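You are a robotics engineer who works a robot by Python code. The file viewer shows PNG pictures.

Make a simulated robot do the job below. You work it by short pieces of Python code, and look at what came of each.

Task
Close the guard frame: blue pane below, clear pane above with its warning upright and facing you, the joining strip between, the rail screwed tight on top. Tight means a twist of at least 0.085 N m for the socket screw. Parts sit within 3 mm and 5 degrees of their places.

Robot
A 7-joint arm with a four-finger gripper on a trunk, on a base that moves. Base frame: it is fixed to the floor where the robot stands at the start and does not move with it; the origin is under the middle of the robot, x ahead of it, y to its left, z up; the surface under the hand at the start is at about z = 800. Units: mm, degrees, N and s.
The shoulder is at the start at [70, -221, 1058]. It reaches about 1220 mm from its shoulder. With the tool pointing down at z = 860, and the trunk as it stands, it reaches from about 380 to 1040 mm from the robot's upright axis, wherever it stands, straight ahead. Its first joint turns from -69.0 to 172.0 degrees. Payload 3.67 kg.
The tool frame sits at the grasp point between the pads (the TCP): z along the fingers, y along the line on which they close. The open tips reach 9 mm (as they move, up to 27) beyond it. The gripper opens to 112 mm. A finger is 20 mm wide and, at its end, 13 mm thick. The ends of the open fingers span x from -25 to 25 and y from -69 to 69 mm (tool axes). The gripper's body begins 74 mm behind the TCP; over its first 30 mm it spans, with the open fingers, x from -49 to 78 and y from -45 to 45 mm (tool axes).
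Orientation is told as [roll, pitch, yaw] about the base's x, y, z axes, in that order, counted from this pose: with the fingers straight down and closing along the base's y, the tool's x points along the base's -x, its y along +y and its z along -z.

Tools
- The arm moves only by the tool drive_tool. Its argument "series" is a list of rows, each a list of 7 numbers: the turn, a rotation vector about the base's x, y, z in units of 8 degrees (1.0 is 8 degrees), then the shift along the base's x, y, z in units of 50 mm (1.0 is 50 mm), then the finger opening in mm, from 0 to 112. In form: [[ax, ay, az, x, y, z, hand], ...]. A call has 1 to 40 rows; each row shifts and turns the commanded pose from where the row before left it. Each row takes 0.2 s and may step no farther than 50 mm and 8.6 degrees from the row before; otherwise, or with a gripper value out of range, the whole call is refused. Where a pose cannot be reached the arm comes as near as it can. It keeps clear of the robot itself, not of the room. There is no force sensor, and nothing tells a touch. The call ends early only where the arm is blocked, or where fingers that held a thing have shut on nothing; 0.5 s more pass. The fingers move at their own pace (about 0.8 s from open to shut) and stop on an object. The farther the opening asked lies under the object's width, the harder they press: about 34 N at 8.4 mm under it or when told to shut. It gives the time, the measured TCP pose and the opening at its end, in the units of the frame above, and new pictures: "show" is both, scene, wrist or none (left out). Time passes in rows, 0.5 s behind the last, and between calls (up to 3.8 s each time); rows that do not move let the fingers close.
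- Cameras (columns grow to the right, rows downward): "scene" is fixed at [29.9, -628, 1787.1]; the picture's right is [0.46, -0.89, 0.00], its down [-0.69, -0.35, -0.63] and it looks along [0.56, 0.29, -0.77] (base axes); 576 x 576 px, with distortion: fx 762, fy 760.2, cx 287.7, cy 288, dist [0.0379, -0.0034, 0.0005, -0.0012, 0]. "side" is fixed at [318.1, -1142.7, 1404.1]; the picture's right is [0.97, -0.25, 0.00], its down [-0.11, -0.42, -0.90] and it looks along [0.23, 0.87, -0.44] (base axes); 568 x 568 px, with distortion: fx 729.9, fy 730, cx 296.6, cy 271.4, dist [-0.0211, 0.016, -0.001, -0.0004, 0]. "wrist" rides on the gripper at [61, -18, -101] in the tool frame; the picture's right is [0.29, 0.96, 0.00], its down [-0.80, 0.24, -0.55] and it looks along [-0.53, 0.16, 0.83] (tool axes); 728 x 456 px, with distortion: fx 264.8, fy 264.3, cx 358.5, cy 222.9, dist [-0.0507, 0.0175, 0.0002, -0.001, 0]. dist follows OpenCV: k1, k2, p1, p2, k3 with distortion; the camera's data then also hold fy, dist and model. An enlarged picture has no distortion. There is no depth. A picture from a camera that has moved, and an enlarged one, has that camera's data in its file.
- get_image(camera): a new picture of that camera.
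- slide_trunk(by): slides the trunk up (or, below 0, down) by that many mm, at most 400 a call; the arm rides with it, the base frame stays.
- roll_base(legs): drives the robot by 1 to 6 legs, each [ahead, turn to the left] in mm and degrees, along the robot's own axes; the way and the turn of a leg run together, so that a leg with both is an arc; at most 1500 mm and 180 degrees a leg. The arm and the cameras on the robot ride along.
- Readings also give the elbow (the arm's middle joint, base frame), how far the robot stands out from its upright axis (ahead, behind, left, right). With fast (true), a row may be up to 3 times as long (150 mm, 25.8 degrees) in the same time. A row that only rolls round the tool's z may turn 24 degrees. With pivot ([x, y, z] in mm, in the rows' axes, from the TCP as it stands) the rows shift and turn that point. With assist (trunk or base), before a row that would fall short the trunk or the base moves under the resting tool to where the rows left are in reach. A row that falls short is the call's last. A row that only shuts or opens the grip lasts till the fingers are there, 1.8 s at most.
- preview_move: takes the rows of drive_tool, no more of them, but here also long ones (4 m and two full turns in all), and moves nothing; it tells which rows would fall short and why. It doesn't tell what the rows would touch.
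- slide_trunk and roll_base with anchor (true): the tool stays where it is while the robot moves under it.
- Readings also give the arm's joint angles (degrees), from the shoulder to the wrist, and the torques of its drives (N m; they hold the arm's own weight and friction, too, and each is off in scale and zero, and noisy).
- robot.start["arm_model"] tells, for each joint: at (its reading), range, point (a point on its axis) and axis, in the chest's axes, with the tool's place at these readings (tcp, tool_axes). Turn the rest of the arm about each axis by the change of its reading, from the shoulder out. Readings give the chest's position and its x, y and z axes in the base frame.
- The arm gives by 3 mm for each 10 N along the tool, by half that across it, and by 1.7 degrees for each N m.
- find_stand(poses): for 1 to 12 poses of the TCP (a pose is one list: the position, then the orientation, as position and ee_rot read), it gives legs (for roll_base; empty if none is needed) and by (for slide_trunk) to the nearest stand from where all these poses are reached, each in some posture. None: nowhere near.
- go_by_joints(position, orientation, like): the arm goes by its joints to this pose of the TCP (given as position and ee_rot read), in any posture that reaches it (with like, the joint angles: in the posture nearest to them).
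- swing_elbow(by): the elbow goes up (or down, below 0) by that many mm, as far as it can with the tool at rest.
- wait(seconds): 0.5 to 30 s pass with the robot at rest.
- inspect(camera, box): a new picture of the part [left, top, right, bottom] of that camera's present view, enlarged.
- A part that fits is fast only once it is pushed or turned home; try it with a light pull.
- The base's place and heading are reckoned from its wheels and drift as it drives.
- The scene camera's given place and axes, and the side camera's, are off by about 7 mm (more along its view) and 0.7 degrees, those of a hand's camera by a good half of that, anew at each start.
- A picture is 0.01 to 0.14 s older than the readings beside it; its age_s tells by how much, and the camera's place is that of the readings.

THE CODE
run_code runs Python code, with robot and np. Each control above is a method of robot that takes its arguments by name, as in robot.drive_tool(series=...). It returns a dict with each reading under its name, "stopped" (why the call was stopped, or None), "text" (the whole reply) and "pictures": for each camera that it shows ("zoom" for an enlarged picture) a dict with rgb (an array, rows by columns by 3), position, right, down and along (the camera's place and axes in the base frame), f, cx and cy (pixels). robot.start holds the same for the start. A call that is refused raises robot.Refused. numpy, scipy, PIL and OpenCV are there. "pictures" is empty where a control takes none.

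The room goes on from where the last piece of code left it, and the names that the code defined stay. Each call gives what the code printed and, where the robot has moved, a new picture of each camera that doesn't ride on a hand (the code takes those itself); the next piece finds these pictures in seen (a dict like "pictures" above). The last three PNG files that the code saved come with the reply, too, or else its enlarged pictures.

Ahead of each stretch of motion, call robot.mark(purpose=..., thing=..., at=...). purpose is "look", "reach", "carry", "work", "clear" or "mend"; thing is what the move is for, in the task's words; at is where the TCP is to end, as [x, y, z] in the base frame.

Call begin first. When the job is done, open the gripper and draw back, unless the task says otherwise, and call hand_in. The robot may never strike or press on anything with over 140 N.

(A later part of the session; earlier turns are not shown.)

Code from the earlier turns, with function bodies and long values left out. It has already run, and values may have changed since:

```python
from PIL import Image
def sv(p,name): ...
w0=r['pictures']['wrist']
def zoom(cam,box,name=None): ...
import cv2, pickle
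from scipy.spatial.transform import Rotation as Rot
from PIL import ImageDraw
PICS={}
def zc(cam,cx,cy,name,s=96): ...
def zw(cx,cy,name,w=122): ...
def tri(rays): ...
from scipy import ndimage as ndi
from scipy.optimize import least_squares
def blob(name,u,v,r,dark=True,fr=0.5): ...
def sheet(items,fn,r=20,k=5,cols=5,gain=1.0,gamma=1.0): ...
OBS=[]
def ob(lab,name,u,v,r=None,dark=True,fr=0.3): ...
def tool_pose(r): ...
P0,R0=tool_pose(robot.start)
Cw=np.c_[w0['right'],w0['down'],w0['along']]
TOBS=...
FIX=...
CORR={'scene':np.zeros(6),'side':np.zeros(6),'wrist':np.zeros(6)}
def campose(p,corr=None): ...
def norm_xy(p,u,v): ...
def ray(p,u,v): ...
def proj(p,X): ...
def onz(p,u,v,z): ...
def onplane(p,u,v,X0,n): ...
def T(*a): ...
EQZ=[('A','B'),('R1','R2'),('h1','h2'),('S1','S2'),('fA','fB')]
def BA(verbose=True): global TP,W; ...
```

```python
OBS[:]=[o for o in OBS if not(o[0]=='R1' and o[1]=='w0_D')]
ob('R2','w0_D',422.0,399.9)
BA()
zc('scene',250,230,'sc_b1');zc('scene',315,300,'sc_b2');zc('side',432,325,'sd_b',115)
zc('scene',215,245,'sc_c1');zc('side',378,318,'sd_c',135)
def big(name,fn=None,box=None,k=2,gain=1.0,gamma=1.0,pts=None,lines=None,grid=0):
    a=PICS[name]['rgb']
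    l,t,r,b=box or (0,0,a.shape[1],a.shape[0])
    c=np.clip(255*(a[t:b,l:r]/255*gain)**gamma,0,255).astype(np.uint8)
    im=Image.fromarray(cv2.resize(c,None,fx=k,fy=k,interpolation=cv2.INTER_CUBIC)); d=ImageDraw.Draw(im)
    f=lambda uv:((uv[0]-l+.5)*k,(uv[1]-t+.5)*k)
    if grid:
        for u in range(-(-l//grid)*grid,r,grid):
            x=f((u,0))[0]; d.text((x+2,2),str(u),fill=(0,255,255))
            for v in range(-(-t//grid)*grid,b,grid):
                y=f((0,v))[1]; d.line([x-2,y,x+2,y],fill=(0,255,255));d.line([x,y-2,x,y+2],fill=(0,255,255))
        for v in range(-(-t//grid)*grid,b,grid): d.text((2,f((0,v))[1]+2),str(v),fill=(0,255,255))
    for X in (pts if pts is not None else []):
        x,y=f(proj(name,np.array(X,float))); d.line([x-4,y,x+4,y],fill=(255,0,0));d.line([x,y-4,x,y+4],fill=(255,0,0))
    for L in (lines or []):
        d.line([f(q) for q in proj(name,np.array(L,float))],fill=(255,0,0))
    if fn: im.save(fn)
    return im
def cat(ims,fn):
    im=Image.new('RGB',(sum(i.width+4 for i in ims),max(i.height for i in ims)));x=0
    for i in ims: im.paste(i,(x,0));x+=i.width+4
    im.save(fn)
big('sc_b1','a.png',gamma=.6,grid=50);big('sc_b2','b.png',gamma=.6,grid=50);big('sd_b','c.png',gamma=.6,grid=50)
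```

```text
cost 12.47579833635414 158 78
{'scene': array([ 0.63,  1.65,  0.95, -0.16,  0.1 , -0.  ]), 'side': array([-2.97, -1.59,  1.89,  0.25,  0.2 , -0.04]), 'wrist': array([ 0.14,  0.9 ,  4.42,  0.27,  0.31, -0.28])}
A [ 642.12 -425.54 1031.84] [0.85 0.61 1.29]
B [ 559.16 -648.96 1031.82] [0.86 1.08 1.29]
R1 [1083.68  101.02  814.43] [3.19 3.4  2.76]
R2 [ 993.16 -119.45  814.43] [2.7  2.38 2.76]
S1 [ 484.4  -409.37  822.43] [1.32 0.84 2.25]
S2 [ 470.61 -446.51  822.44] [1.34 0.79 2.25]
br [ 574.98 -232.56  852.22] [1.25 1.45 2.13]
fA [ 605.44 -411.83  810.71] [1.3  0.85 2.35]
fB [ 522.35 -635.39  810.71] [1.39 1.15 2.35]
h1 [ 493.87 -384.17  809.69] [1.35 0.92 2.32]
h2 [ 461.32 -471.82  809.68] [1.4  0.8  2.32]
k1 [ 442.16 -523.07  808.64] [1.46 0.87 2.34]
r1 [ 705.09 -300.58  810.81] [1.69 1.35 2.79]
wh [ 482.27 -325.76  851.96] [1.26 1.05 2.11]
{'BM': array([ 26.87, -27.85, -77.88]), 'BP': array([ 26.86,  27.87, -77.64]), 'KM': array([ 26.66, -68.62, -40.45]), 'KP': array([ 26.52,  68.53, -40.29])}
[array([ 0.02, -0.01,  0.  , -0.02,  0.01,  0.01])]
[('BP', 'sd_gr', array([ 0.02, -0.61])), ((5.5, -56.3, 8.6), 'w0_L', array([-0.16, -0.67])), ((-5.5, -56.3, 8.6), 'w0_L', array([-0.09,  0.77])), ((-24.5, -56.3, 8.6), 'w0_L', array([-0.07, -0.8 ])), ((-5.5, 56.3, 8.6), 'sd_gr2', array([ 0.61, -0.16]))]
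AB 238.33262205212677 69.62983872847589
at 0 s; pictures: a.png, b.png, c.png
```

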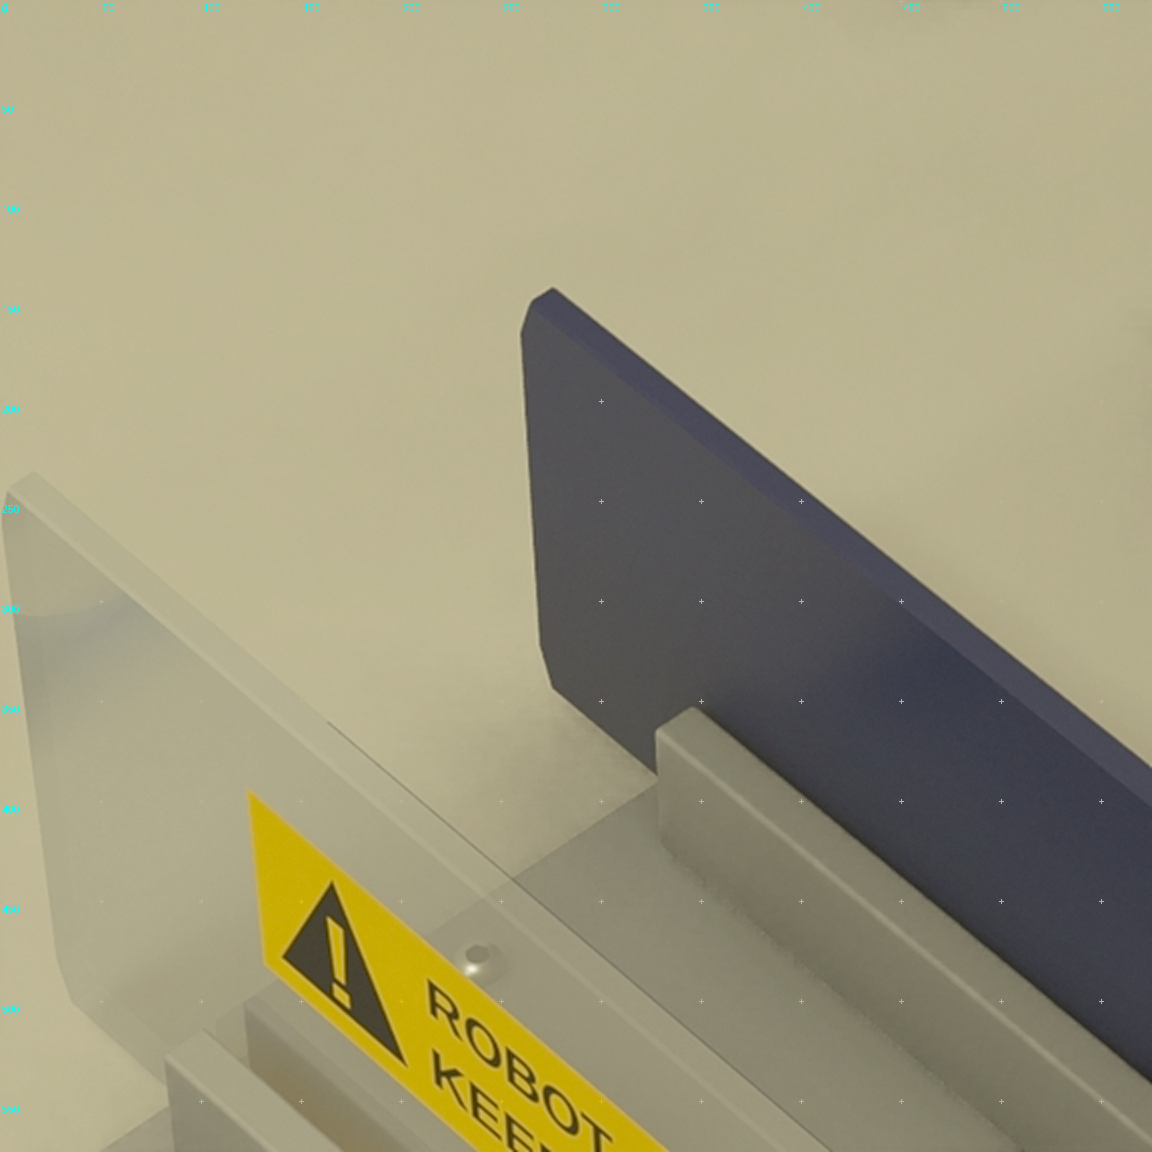

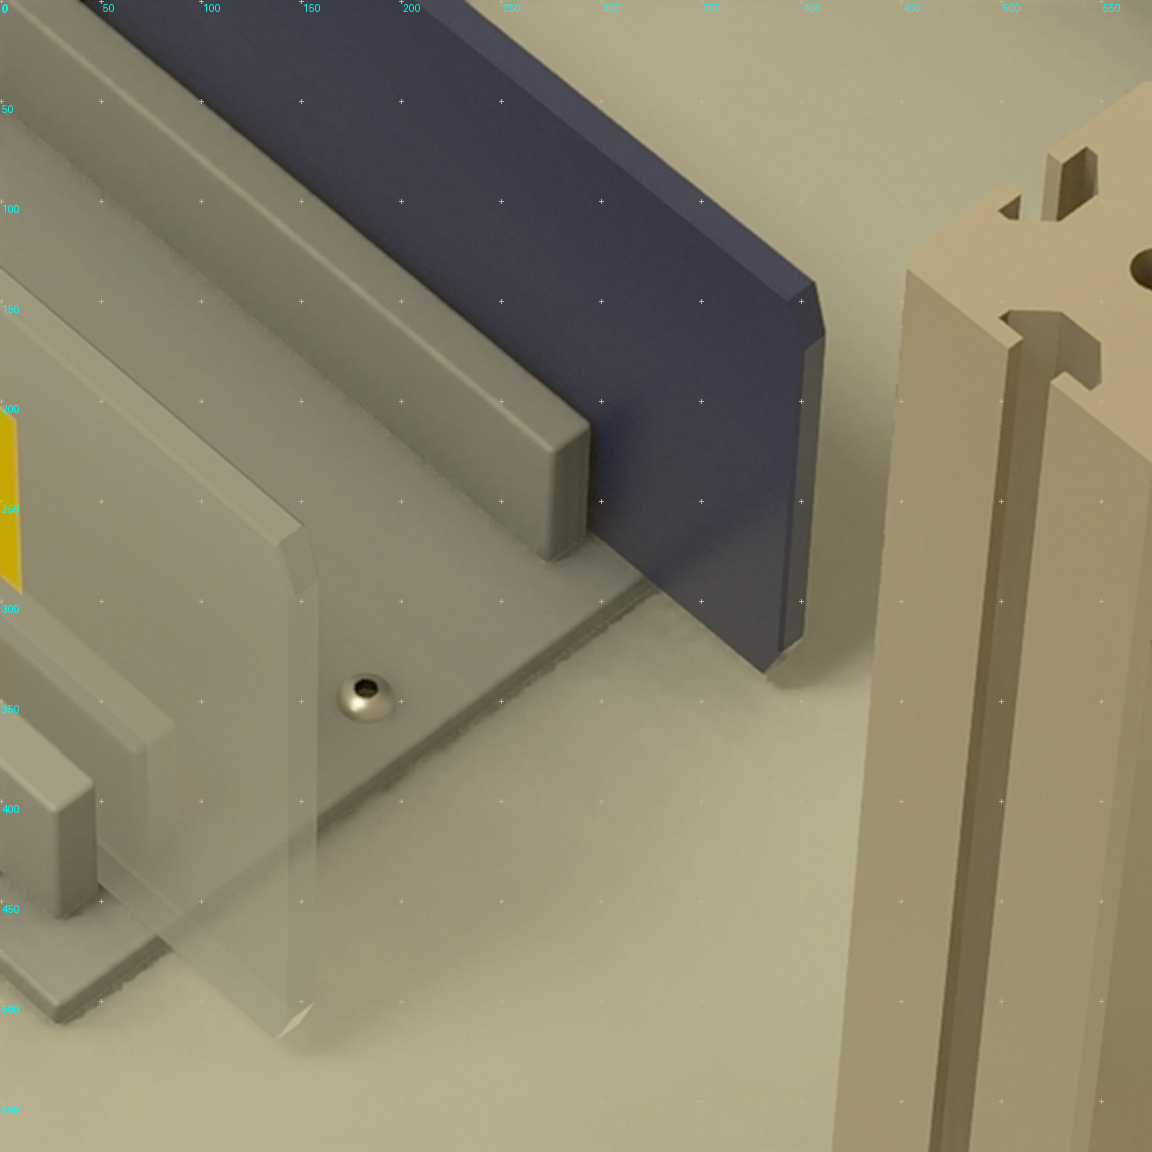

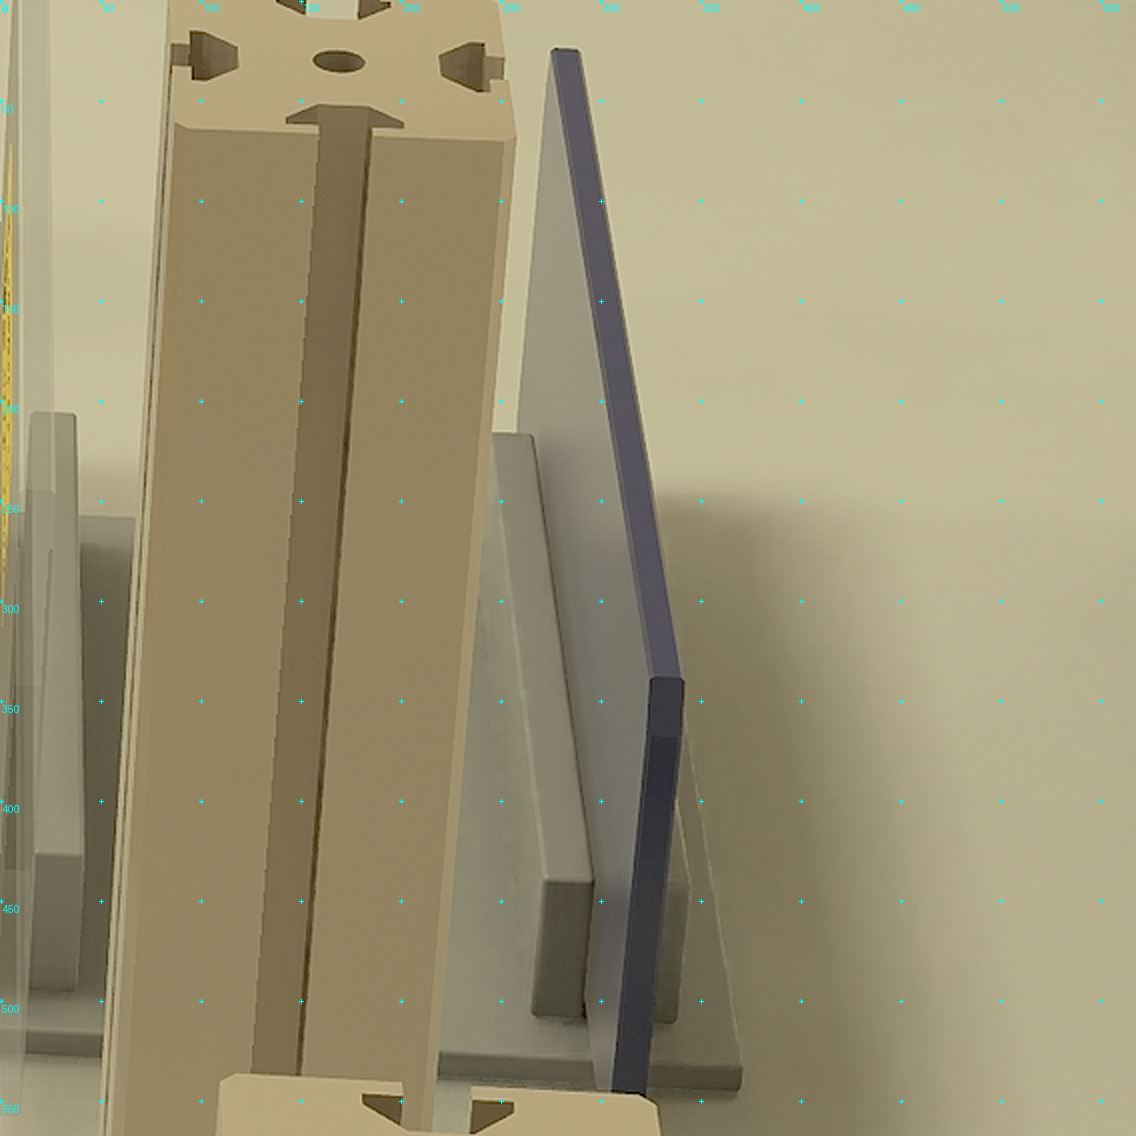

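```python
h=lambda n,x,y,k=2:(n,x/k-.5,y/k-.5)
b1=T(h('sc_b1',542.5,294),h('sd_b',566,49)); b2=T(h('sc_b2',801,292),h('sd_b',667,677)); b3=T(h('sc_b2',815,343),h('sd_b',666,738))
print(b1,b2,b3)
def heading(d): return np.degrees(np.arctan2(d[1],d[0]))
ub=(b1[0]-b2[0]); print(np.linalg.norm(ub),heading(ub)); ub[2]=0; ub/=np.linalg.norm(ub); nb=np.array([ub[1],-ub[0],0]); cb=(b1[0]+b2[0])/2
print('cb',cb)
loc=lambda X,c,u:np.array([(X-c)@u,(X-c)@np.array([u[1],-u[0],0]),X[2]])
for q in [h('sc_b1',521,335),h('sc_b1',540,645),h('sc_b1',552,688),h('sc_b2',764,673),h('sc_b2',779,652),h('sc_b2',800,352)]:
    print(loc(onplane(*q,cb-2.5*nb,nb),cb,ub))
print('thick',[loc(onz(*h('sd_b',x,679),cb[2]),cb,ub) for x in (650,684)])
A,B=W['A'],W['B']; uf=(A-B)/np.linalg.norm(A-B); nf=np.array([uf[1],-uf[0],0])
for q in [(263,146),(306,148),(240,153),(331,158),(266,175),(308,177),(161,141),(408,153),(277,298),(320,301),(161,285),(437,302),(271,221),(312,222)]:
    print(q,loc(onz('sd_B',*q,B[2]),B,uf))
big('sd_c','a.png',gamma=1,gain=1.5,grid=50);big('sd_strip','b.png',gamma=.5,grid=50);big('z5','c.png',gamma=.5,grid=50)
```

```text
(array([ 806.75, -154.7 ,  887.73]), [0.0, 0.0]) (array([ 734.98, -347.31,  887.72]), [0.17, 0.17]) (array([ 734.44, -349.97,  879.42]), [0.1, 0.1])
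205.54708940856236 69.56425836896742
cb [ 770.87 -251.    887.72]
[104.96  -2.5  879.79]
[104.75  -2.5  816.78]
[102.51  -2.5  809.41]
[-103.43   -2.5   810.23]
[-105.86   -2.5   817.16]
[-105.58   -2.5   879.92]
thick [array([-103.36,   -2.28,  887.72]), array([-102.88,    2.48,  887.72])]
(263, 146) [  19.78   -3.19 1031.82]
(306, 148) [  19.89    3.39 1031.82]
(240, 153) [  17.5    -6.81 1031.82]
(331, 158) [  17.51    7.05 1031.82]
(266, 175) [  11.88   -3.12 1031.82]
(308, 177) [  11.97    3.23 1031.82]
(161, 141) [  19.6   -18.84 1031.82]
(408, 153) [  20.07   18.95 1031.82]
(277, 298) [ -19.88   -3.1  1031.82]
(320, 301) [ -20.      3.12 1031.82]
(161, 285) [ -18.33  -19.88 1031.82]
(437, 302) [ -18.56   20.1  1031.82]
(271, 221) [  -0.32   -2.98 1031.82]
(312, 222) [   0.03    3.14 1031.82]
at 0 s; pictures: a.png, b.png, c.png
```

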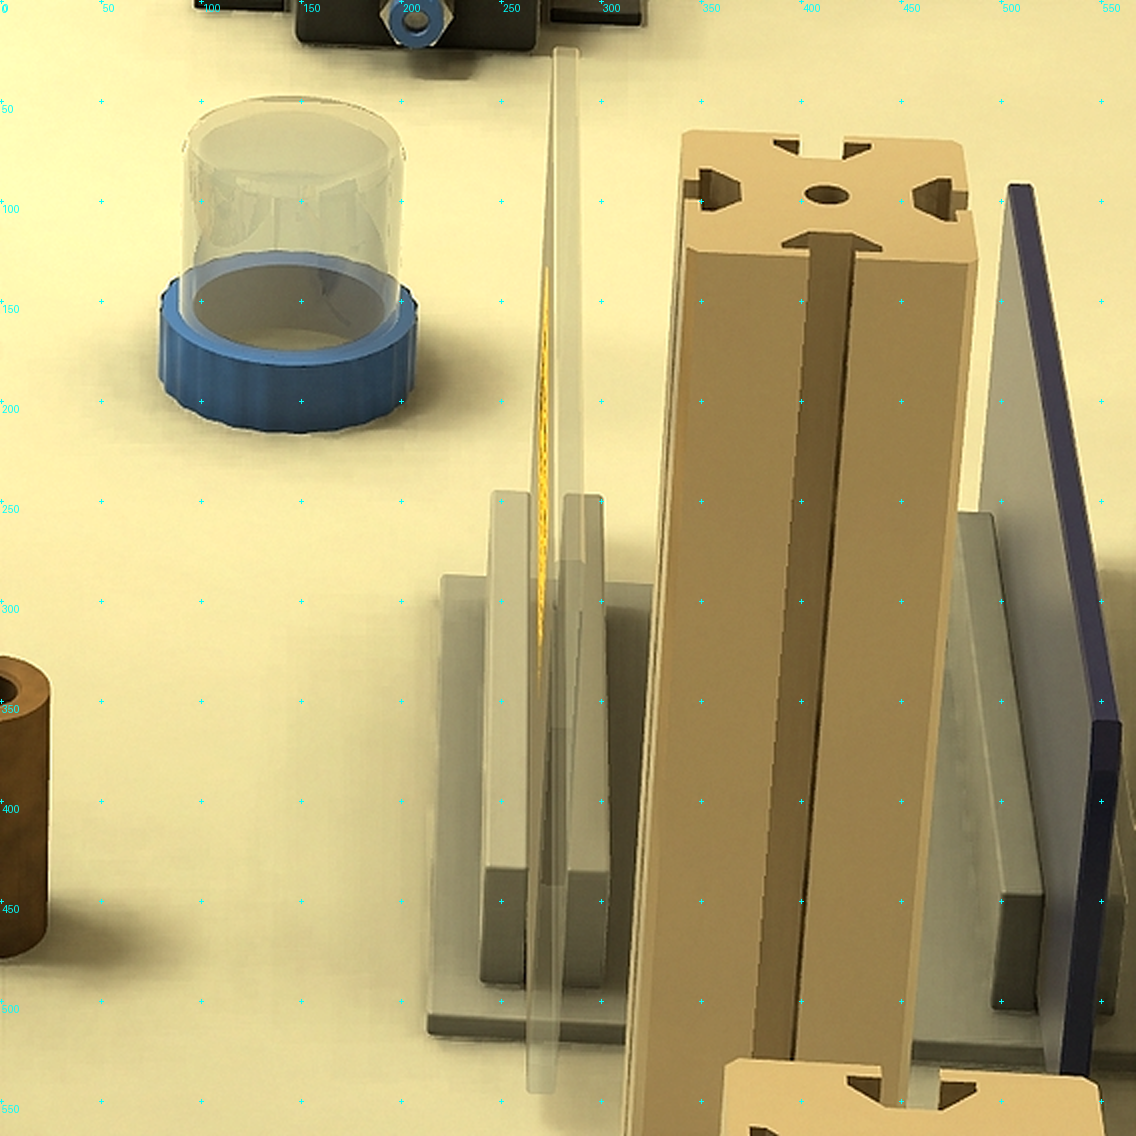

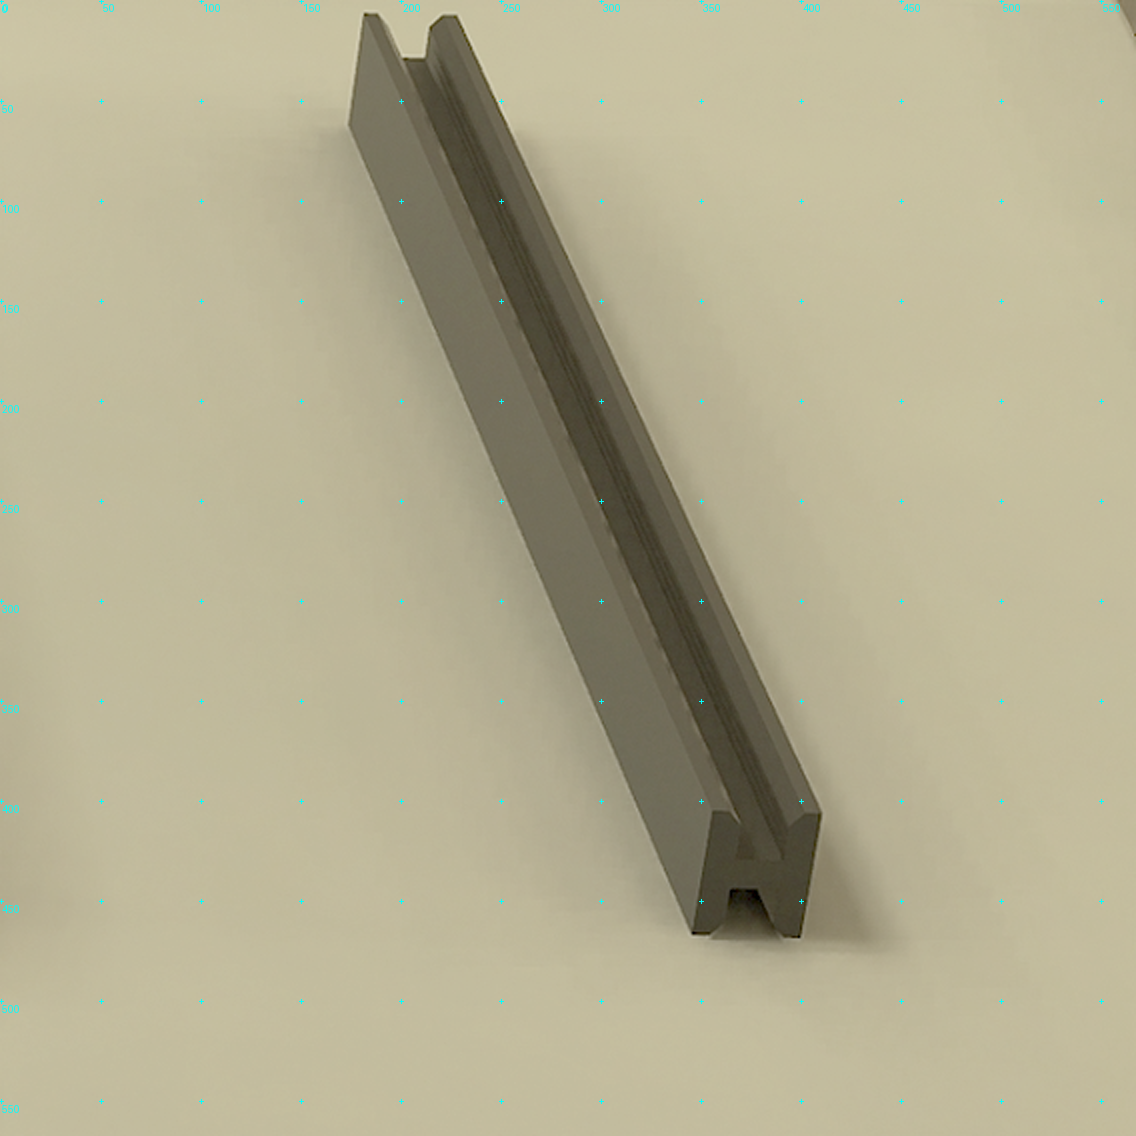

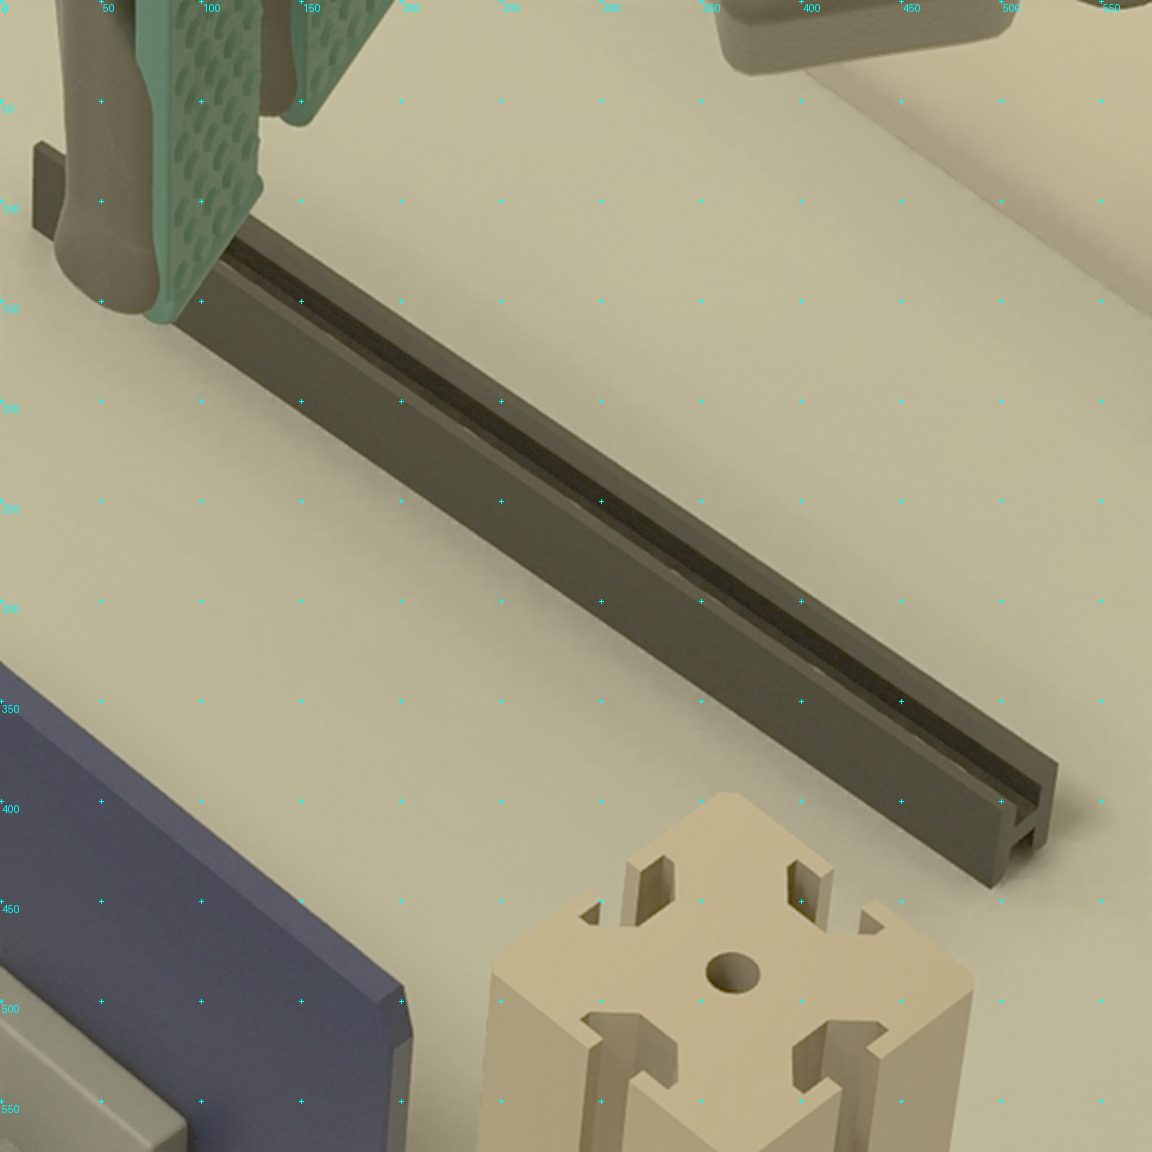

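```python
c1=T(h('sc_b1',23,480),h('sd_c',566,47)); c2=T(h('sc_b2',290,535),h('sd_c',568,561)); print(c1,c2)
uc=c1[0]-c2[0]; print(np.linalg.norm(uc),heading(uc)); cc=(c1[0]+c2[0])/2; print('cc',cc)
print(T(h('sc_b2',301,1010),h('sd_c',541,1093)))
e=[T(h('z5',34,147),h('sd_strip',365,13)),T(h('z5',1001,804),h('sd_strip',713,810)),T(h('z5',1058,763),h('sd_strip',822,813)),T(h('z5',990,889),h('sd_strip',691,934)),T(h('z5',33,227),h('sd_strip',348,124))]
for q in e: print(q)
print(np.linalg.norm(e[0][0]-e[1][0]),heading(e[0][0]-e[1][0]),np.linalg.norm(e[2][0]-e[1][0]))
print('rail',heading(W['R1']-W['R2']),(W['R1']+W['R2'])/2)
for q in [T(('z4',442,430),('s2',358,233)),T(('z4',511,388),('s2',436,237)),T(('z4',442,444),('s2',357,249))]: print(q)
print('beam',T(('z2',143,254),('w0_A',325,71)), T(('z2',121,265),('w0_A',351,34)))
print('key',T(('sc_key',112,250),('s3',215,331)))
for q in [(112,251),(497,438),(399,533)]: print(onz('sc_key',*q,819))
print(robot.find_stand(poses=[[1038,-9,830,0,0,68]])['text'])
print(robot.find_stand(poses=[[1038,-9,830,0,0,68],[600,-537,1140,0,0,70],[420,-580,840,0,0,70]])['text'])
```

```text
(array([ 722.6 , -123.93,  913.23]), [0.02, 0.02]) (array([ 651.  , -316.21,  912.97]), [0.09, 0.09])
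205.17685444950342 69.57413914445962
cc [ 686.8  -220.07  913.1 ]
(array([ 652.43, -317.13,  809.92]), [1.54, 1.54])
(array([ 918.4 , -203.84,  821.51]), [0.12, 0.12])
(array([ 860.7 , -390.6 ,  821.18]), [0.34, 0.34])
(array([ 872.27, -394.98,  821.38]), [0.01, 0.01])
(array([ 859.86, -391.24,  803.76]), [0.05, 0.05])
(array([ 918.23, -204.  ,  803.97]), [0.05, 0.05])
195.47408913839453 72.8302455419356 12.372612599167514
rail 67.67765479463189 [1038.42   -9.22  814.43]
(array([ 966.25, -132.29,  814.37]), [0.27, 0.27])
(array([1003.71, -145.97,  813.86]), [0.44, 0.44])
(array([ 967.88, -131.25,  804.35]), [0.02, 0.02])
beam (array([ 634.15, -444.9 ,  845.47]), [1.05, 1.05]) (array([ 613.54, -438.22,  855.5 ]), [0.28, 0.28])
key (array([ 426.23, -523.17,  818.15]), [0.07, 0.07])
[ 425.58 -523.38  819.  ]
[ 425.37 -620.37  819.  ]
[ 394.78 -608.38  819.  ]
legs: [[225.0, 0.0]]
by: 0.0
legs: [[225.0, 0.0]]
by: 0.0
at 0 s; pictures: scene, side
```

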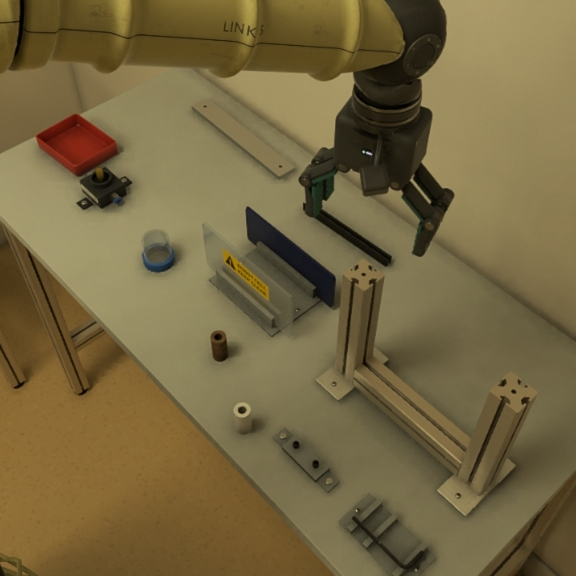

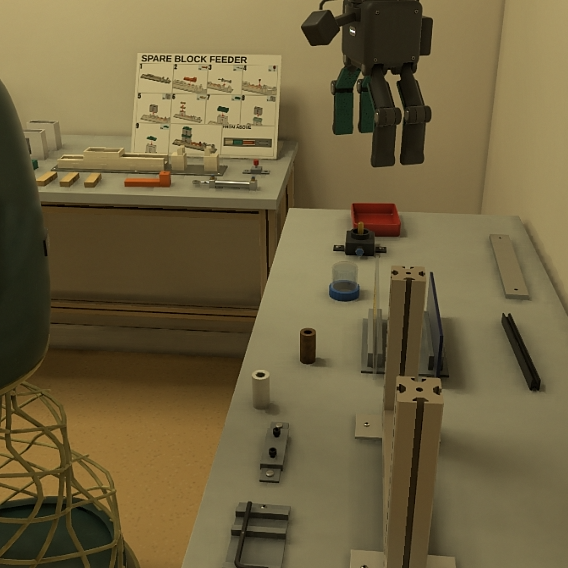

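```python
cf=(A+B)/2; cr=(W['R1']+W['R2'])/2
print('cf',cf,'rail',loc(cr,cf,uf),'back edge',loc(onz('z4',125,3,803),cf,uf),loc(onz('z4',575,327,803),cf,uf))
PICS['sc0']=dict(robot.start['pictures']['scene'],cam='scene',pose=(P0,R0));PICS['sd0']=dict(robot.start['pictures']['side'],cam='side',pose=(P0,R0))
print('front edge',onz('z1',0,318,803),onz('z1',246,575,803),onz('sc0',0,213,803), loc(onz('z1',0,318,803),cf,uf), loc(np.zeros(3),cf,uf))
def row(dp,dyaw=0,g=30): return [0,0,dyaw/8,*(np.array(dp)/50),g]
def prev(pts,start=None):
    p,y=start or (P0,0); rows=[]
    for q in pts:
        rows.append(row(np.array(q[:3])-p,q[3]-y)); p=np.array(q[:3]);y=q[3]
    r=robot.preview_move(series=rows); print(r['text']); return r
for yaw in (70,-110):
    r=prev([[771,-251,1100,yaw],[771,-251,885,yaw],[771,-251,1120,yaw],[601,-537,1120,yaw],[601,-537,915,yaw],[601,-537,1120,yaw],[895,-300,1100,yaw],[895,-300,830,yaw]])
    r=prev([[1038,-9,1000,yaw],[1038,-9,900,yaw],[1038,-9,830,yaw]])
print(r.keys())
```

```text
cf [ 600.64 -537.25 1031.83] rail [647.38 226.6  814.43] back edge [842.8  298.65 803.  ] [525.81 297.07 803.  ]
front edge [ 411.58 -391.41  803.  ] [ 356.45 -542.41  803.  ] [661.42 275.18 803.  ] [  70.9 -228.   803. ] [ 294.51 -750.09    0.  ]
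every row is in reach
every row is in reach
every row is in reach
every row is in reach
dict_keys(['stopped', 'text', 'every row is in reach', 'pictures'])
at 0 s; pictures: scene, side
```

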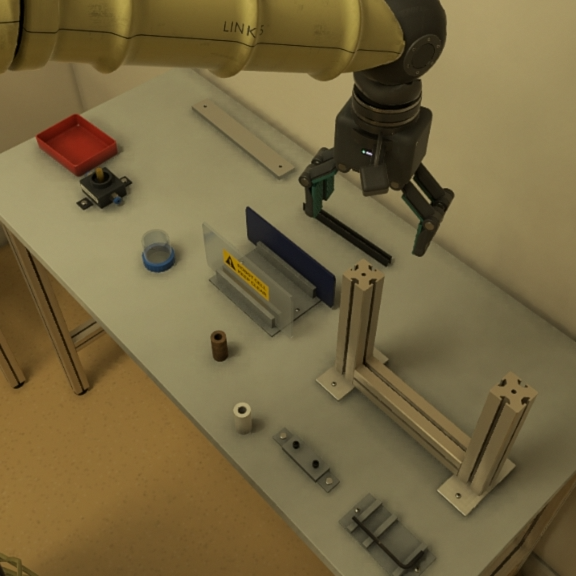

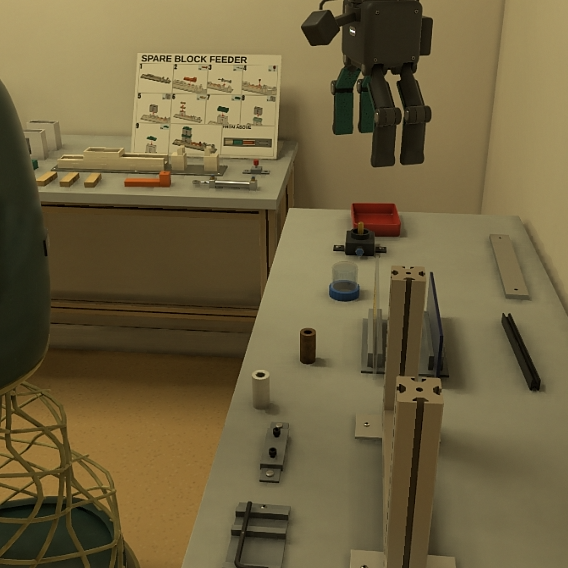

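```python
from scipy.spatial.transform import Slerp
D0=np.diag([-1,1,-1.])
def RZ(y): return Rot.from_euler('z',y,degrees=True)
CMD={'p':P0.copy(),'R':RZ(0),'g':112.0}
LOG=[]
def plan(wps,win=1.0,piv=None):
    # wps: (position, Rotation or yaw or None, opening or None, mm per row[, deg per row]); piv: a point in tool axes that the positions refer to
    off=lambda R:R.apply(D0@np.array(piv,float)) if piv is not None else 0
    R,g=CMD['R'],CMD['g'];p=CMD['p']+off(R);ts=[0];ps=[p];Rs=[R];gs=[g]
    for w in wps:
        p2=p if w[0] is None else np.array(w[0],float);R2=R if w[1] is None else (w[1] if isinstance(w[1],Rot) else RZ(w[1]));g2=g if w[2] is None else w[2]
        dt=max(np.linalg.norm(p2-p)/w[3],np.degrees((R2*R.inv()).magnitude())/(w[4] if len(w)>4 else 8.2),.3)
        ts.append(ts[-1]+dt);ps.append(p2);Rs.append(R2);gs.append(g2);p,R,g=p2,R2,g2
    ts=np.array(ts);ps=np.array(ps);sl=Slerp(ts,Rot.concatenate(Rs));Tt=ts[-1]+win;n=int(np.ceil(Tt-1e-6));out=[]
    for i in range(1,n+1):
        tt=np.clip(Tt*i/n-np.linspace(0,win,11),0,ts[-1]);Rm=sl(tt).mean()
        out.append((np.array([np.interp(tt,ts,ps[:,k]).mean() for k in range(3)])-off(Rm),Rm,float(np.interp(tt[0],ts,gs))))
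    return out
def torows(poses):
    p,R=CMD['p'],CMD['R'];rows=[]
    for p2,R2,g in poses:
        rows.append([float(x) for x in [*(np.degrees((R2*R.inv()).as_rotvec())/8),*((p2-p)/50),round(g,1)]]);p,R=p2,R2
    return rows
def note_state(r,quiet=False):
    global LAST,POSE
    LAST=r;POSE=tool_pose(r);LOG.append((dict(CMD),{k:v for k,v in r.items() if k!='pictures'}))
    if r['stopped']: print('STOPPED',r['text'])
    if not quiet: print('t',r['time'],'pos',r['position'],'err',POSE[0]-CMD['p'],'rot',r['ee_rot'],'cmd',CMD['R'].as_euler('xyz',degrees=True),'grip',r['grip_width'],'\n  q',r['joint angles'],'tq',r['joint torques'],'chest',r['chest position'])
def run(poses,quiet=False,**kw):
    for i in range(0,len(poses),40):
        ch=poses[i:i+40];r=robot.drive_tool(series=torows(ch),**kw)
        CMD.update(p=ch[-1][0].copy(),R=ch[-1][1],g=ch[-1][2]);note_state(r,quiet)
        if r['stopped']: raise RuntimeError('stopped')
    return r
def grip_rows(poses,g,n=1):
    p,R=(poses[-1][:2] if poses else (CMD['p'],CMD['R']));return poses+[(p,R,g)]*n
def full(cam,name):
    p=robot.get_image(camera=cam)['pictures'][cam];p['cam']=cam;p['pose']=POSE;PICS[name]=p;PICS[cam+'_now']=p;return p
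def look(cam,X,name,s=None):
    ref={'scene':'sc0','side':'sd0','wrist':'wrist_now'}[cam]
    if cam=='wrist' and ('wrist_now' not in PICS or PICS[ref]['pose'] is not POSE): full('wrist','wrist_now')
    u,v=proj(ref,np.array(X,float));H,Wd=PICS[ref]['rgb'].shape[:2]
    w=s or int(np.ceil(Wd/6));hh=int(round(w*H/Wd))
    l=int(np.clip(u-w/2,0,Wd-w));t=int(np.clip(v-hh/2,0,H-hh))
    p=robot.inspect(camera=cam,box=[l,t,l+w,t+hh])['pictures']['zoom'];p['cam']=cam;p['pose']=POSE;PICS[name]=p;return p
POSE=(P0,R0)
robot.mark(purpose='reach',thing='blue pane',at=[770.9,-251,883])
run(plan([((760,-262,1010),69.57,40,45),((770.9,-251,950),None,40,35)]))
p=full('wrist','w1');big('w1','a.png',k=2,pts=list(W.values())+[b1[0],b2[0],c1[0],c2[0]])
print(POSE[1].T@(p['position']-POSE[0]),(POSE[1].T@np.c_[p['right'],p['down'],p['along']]).T.round(4).tolist())
```

```text
t 2.9 pos [769.2, -248.2, 949.5] err [-1.7  2.8 -0.5] rot [0.0, 0.0, 69.5] cmd [ 0.    0.   69.57] grip 40.7 
  q [145.9, -0.2, -3.2, 98.4, 2.7, -47.5, -73.9] tq [42.02, 0.78, -1.87, -13.02, -0.17, 0.29, 0.52] chest [-0.3, -0.9, 1058.2]
[  61.38  -19.43 -100.7 ] [[0.2884, 0.9575, 0.0009], [-0.7956, 0.2401, -0.5563], [-0.5329, 0.1596, 0.831]]
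at 3 s; pictures: scene, side, a.png
```

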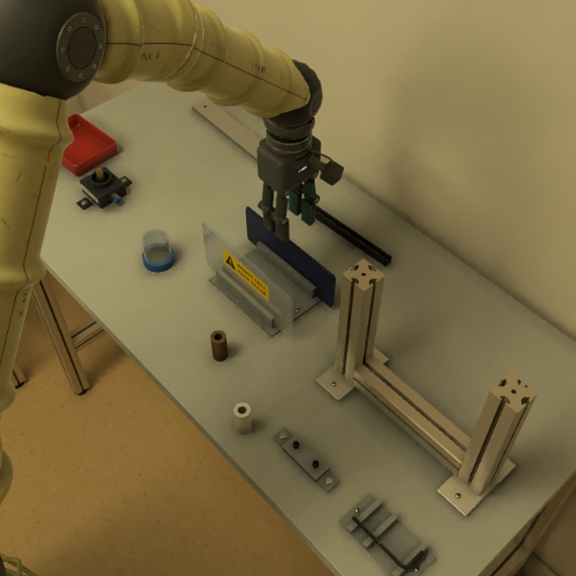

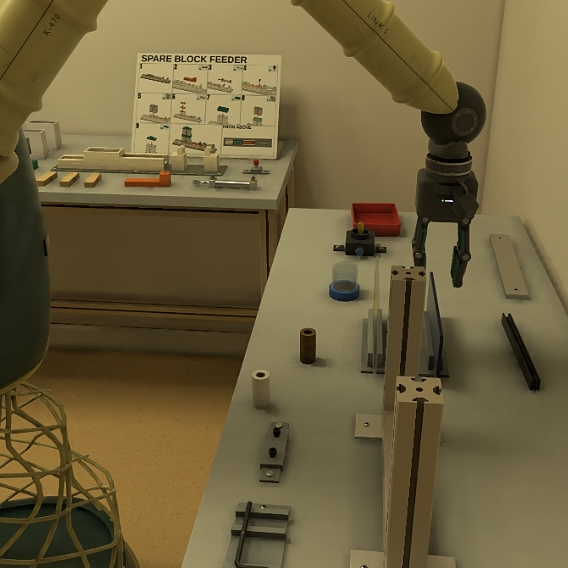

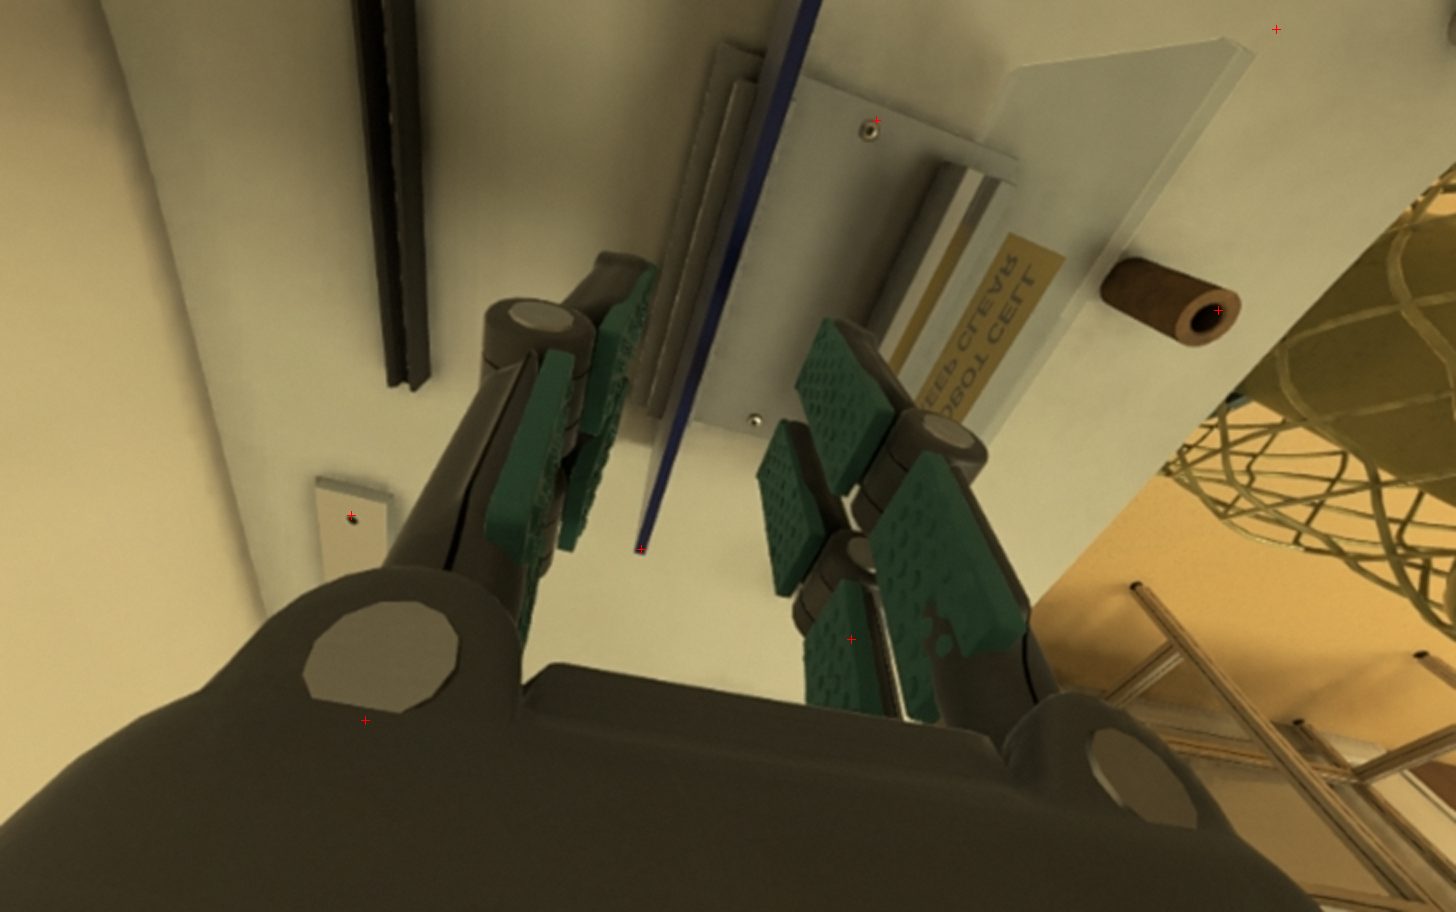

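```python
P,R=POSE
look('wrist',W['r1'],'w1_r1');look('wrist',W['br'],'w1_br');look('wrist',W['R2'],'w1_R2');look('wrist',b1[0]+[-10,-20,-20],'w1_b1',160);look('wrist',c2[0],'w1_c2')
look('scene',P+[0,0,70],'sc1_g',115);look('side',P+[0,0,70],'sd1_g',115)
cat([big('sc1_g',k=1,gamma=.7),big('sd1_g',k=1,gamma=.7)],'a.png')
cat([big('w1_r1',k=1),big('w1_br',k=1)],'b.png');cat([big('w1_R2',k=1),big('w1_b1',k=1)],'c.png')
print([PICS[n]['position'] for n in ['w1','w1_r1','w1_br','w0','w0_A','w0_R']])
```

```text
[array([ 765.9, -312.5, 1050.2]), array([ 765.9, -312.5, 1050.2]), array([ 765.9, -312.5, 1050.2]), array([ 522.4, -464.1, 1302.6]), array([ 522.4, -464.1, 1302.6]), array([ 522.4, -464.1, 1302.6])]
at 3 s; pictures: a.png, b.png, c.png
```

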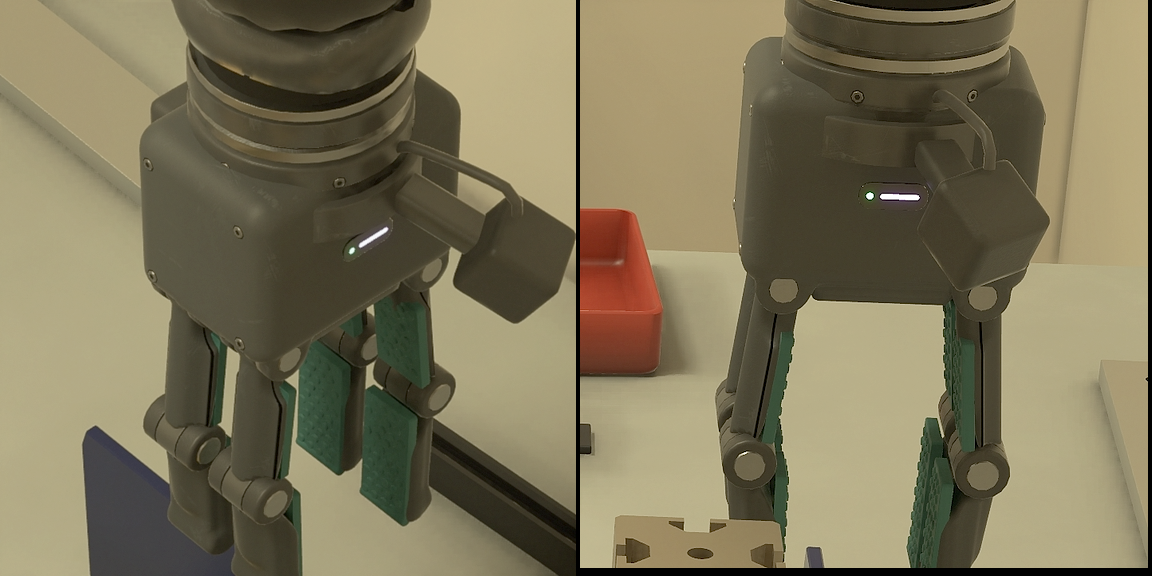

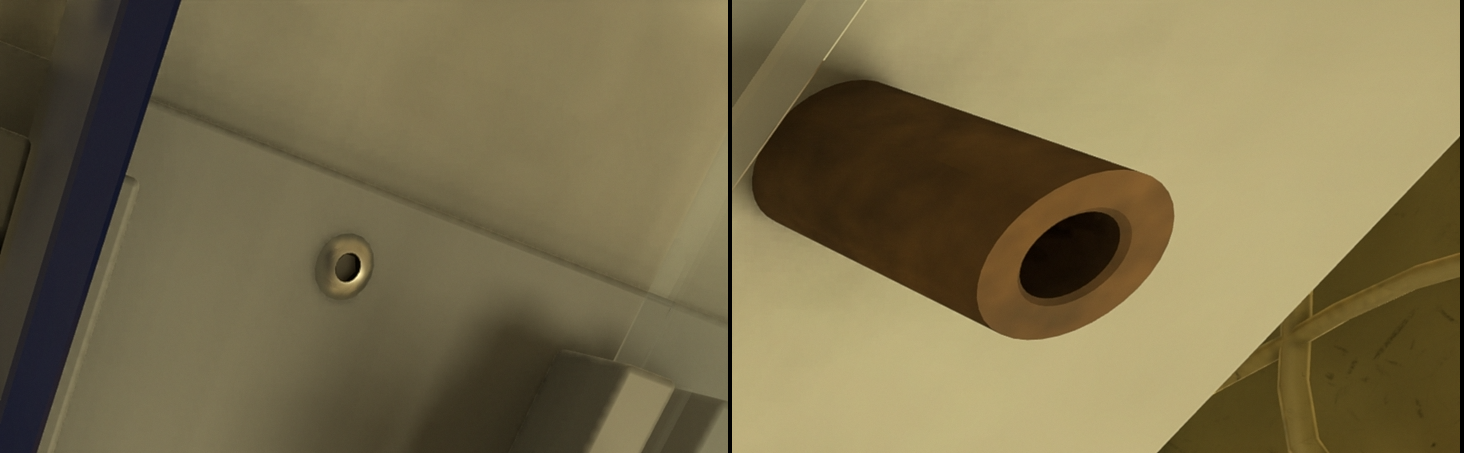

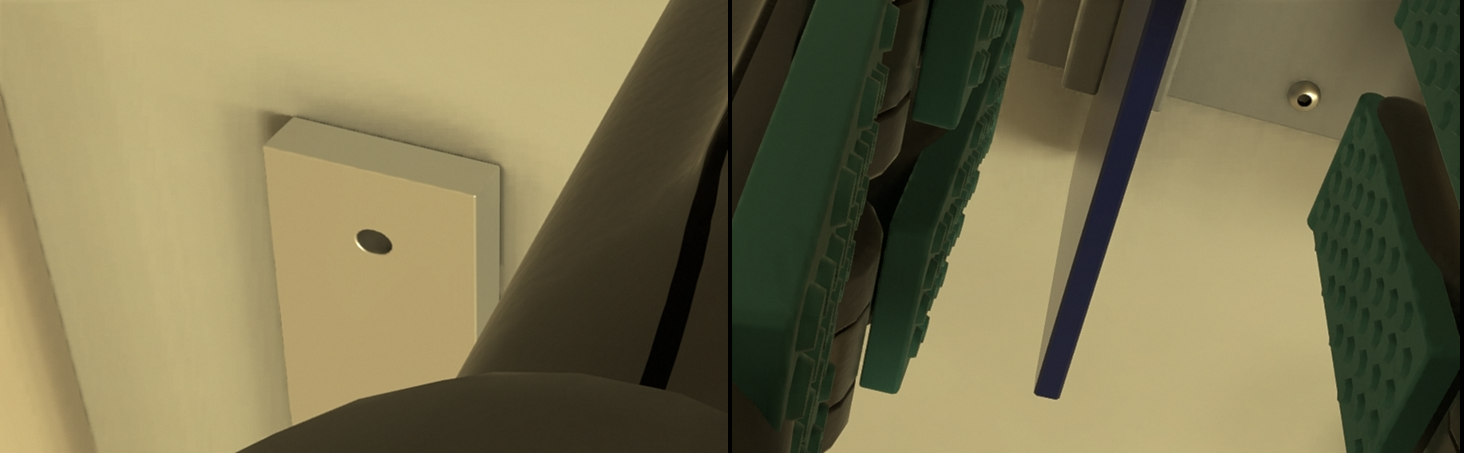

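```python
ob('r1','w1_r1',347.7,267);ob('br','w1_br',1069.3-732,254.5);ob('R2','w1_R2',373.3,242);ob('r2','w1_b1',1304-732,100.3);ob('r2',*h('sc_b1',477.5,953.5));ob('r2','w0_A',720.3,400.5)
ob('b1','w1_b1',1046.5-732,396.5);ob('b1',*h('sc_b1',542.5,294));ob('b1',*h('sd_b',566,49));ob('b2',*h('sc_b2',801,292));ob('b2',*h('sd_b',667,677))
EQZ+=[('r1','r2'),('b1','b2')]
def tob(lab,name,u,v,r=None,dark=True,fr=.5):
    if r: u,v=blob(name,u,v,r,dark,fr)
    TOBS[:]=[o for o in TOBS if not(o[0]==lab and o[1]==name)];TOBS.append((lab,name,float(u),float(v)))
tob('LED','sc1_g',351.5,250.5,6,False);tob('LED','sd1_g',290,196,7,False);tob('LED','sc_gr',239,157,7,False);tob('LED','sd_gr',205.5,96)
tob('BP','sd1_g',203,289.5);tob('BM','sd1_g',402.5,298.5);tob('BP','sc1_g',289.5,358)
tob('NP','sc1_g',339.5,183);tob('NP','sd1_g',276.5,96.5);tob('NP','sc_gr',226,70.5);tob('NM','sd1_g',392.5,96);tob('NM','sc_gr',340.5,96.5)
tob('K1P','sc1_g',274.5,505);tob('K1P','sd1_g',169.5,465.5);tob('K1M','sc1_g',440.5,395.5);tob('K1M','sd1_g',401,476.5);tob('K1P',*h('w1',950,432));tob('K1M',*h('w1',541,316.5))
sheet(TOBS+[o for o in OBS if o[0] in('r1','r2','b1')],'a.png',r=20,k=4,cols=8,gamma=.7)
```

```text
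at 3 s; pictures: a.png
```

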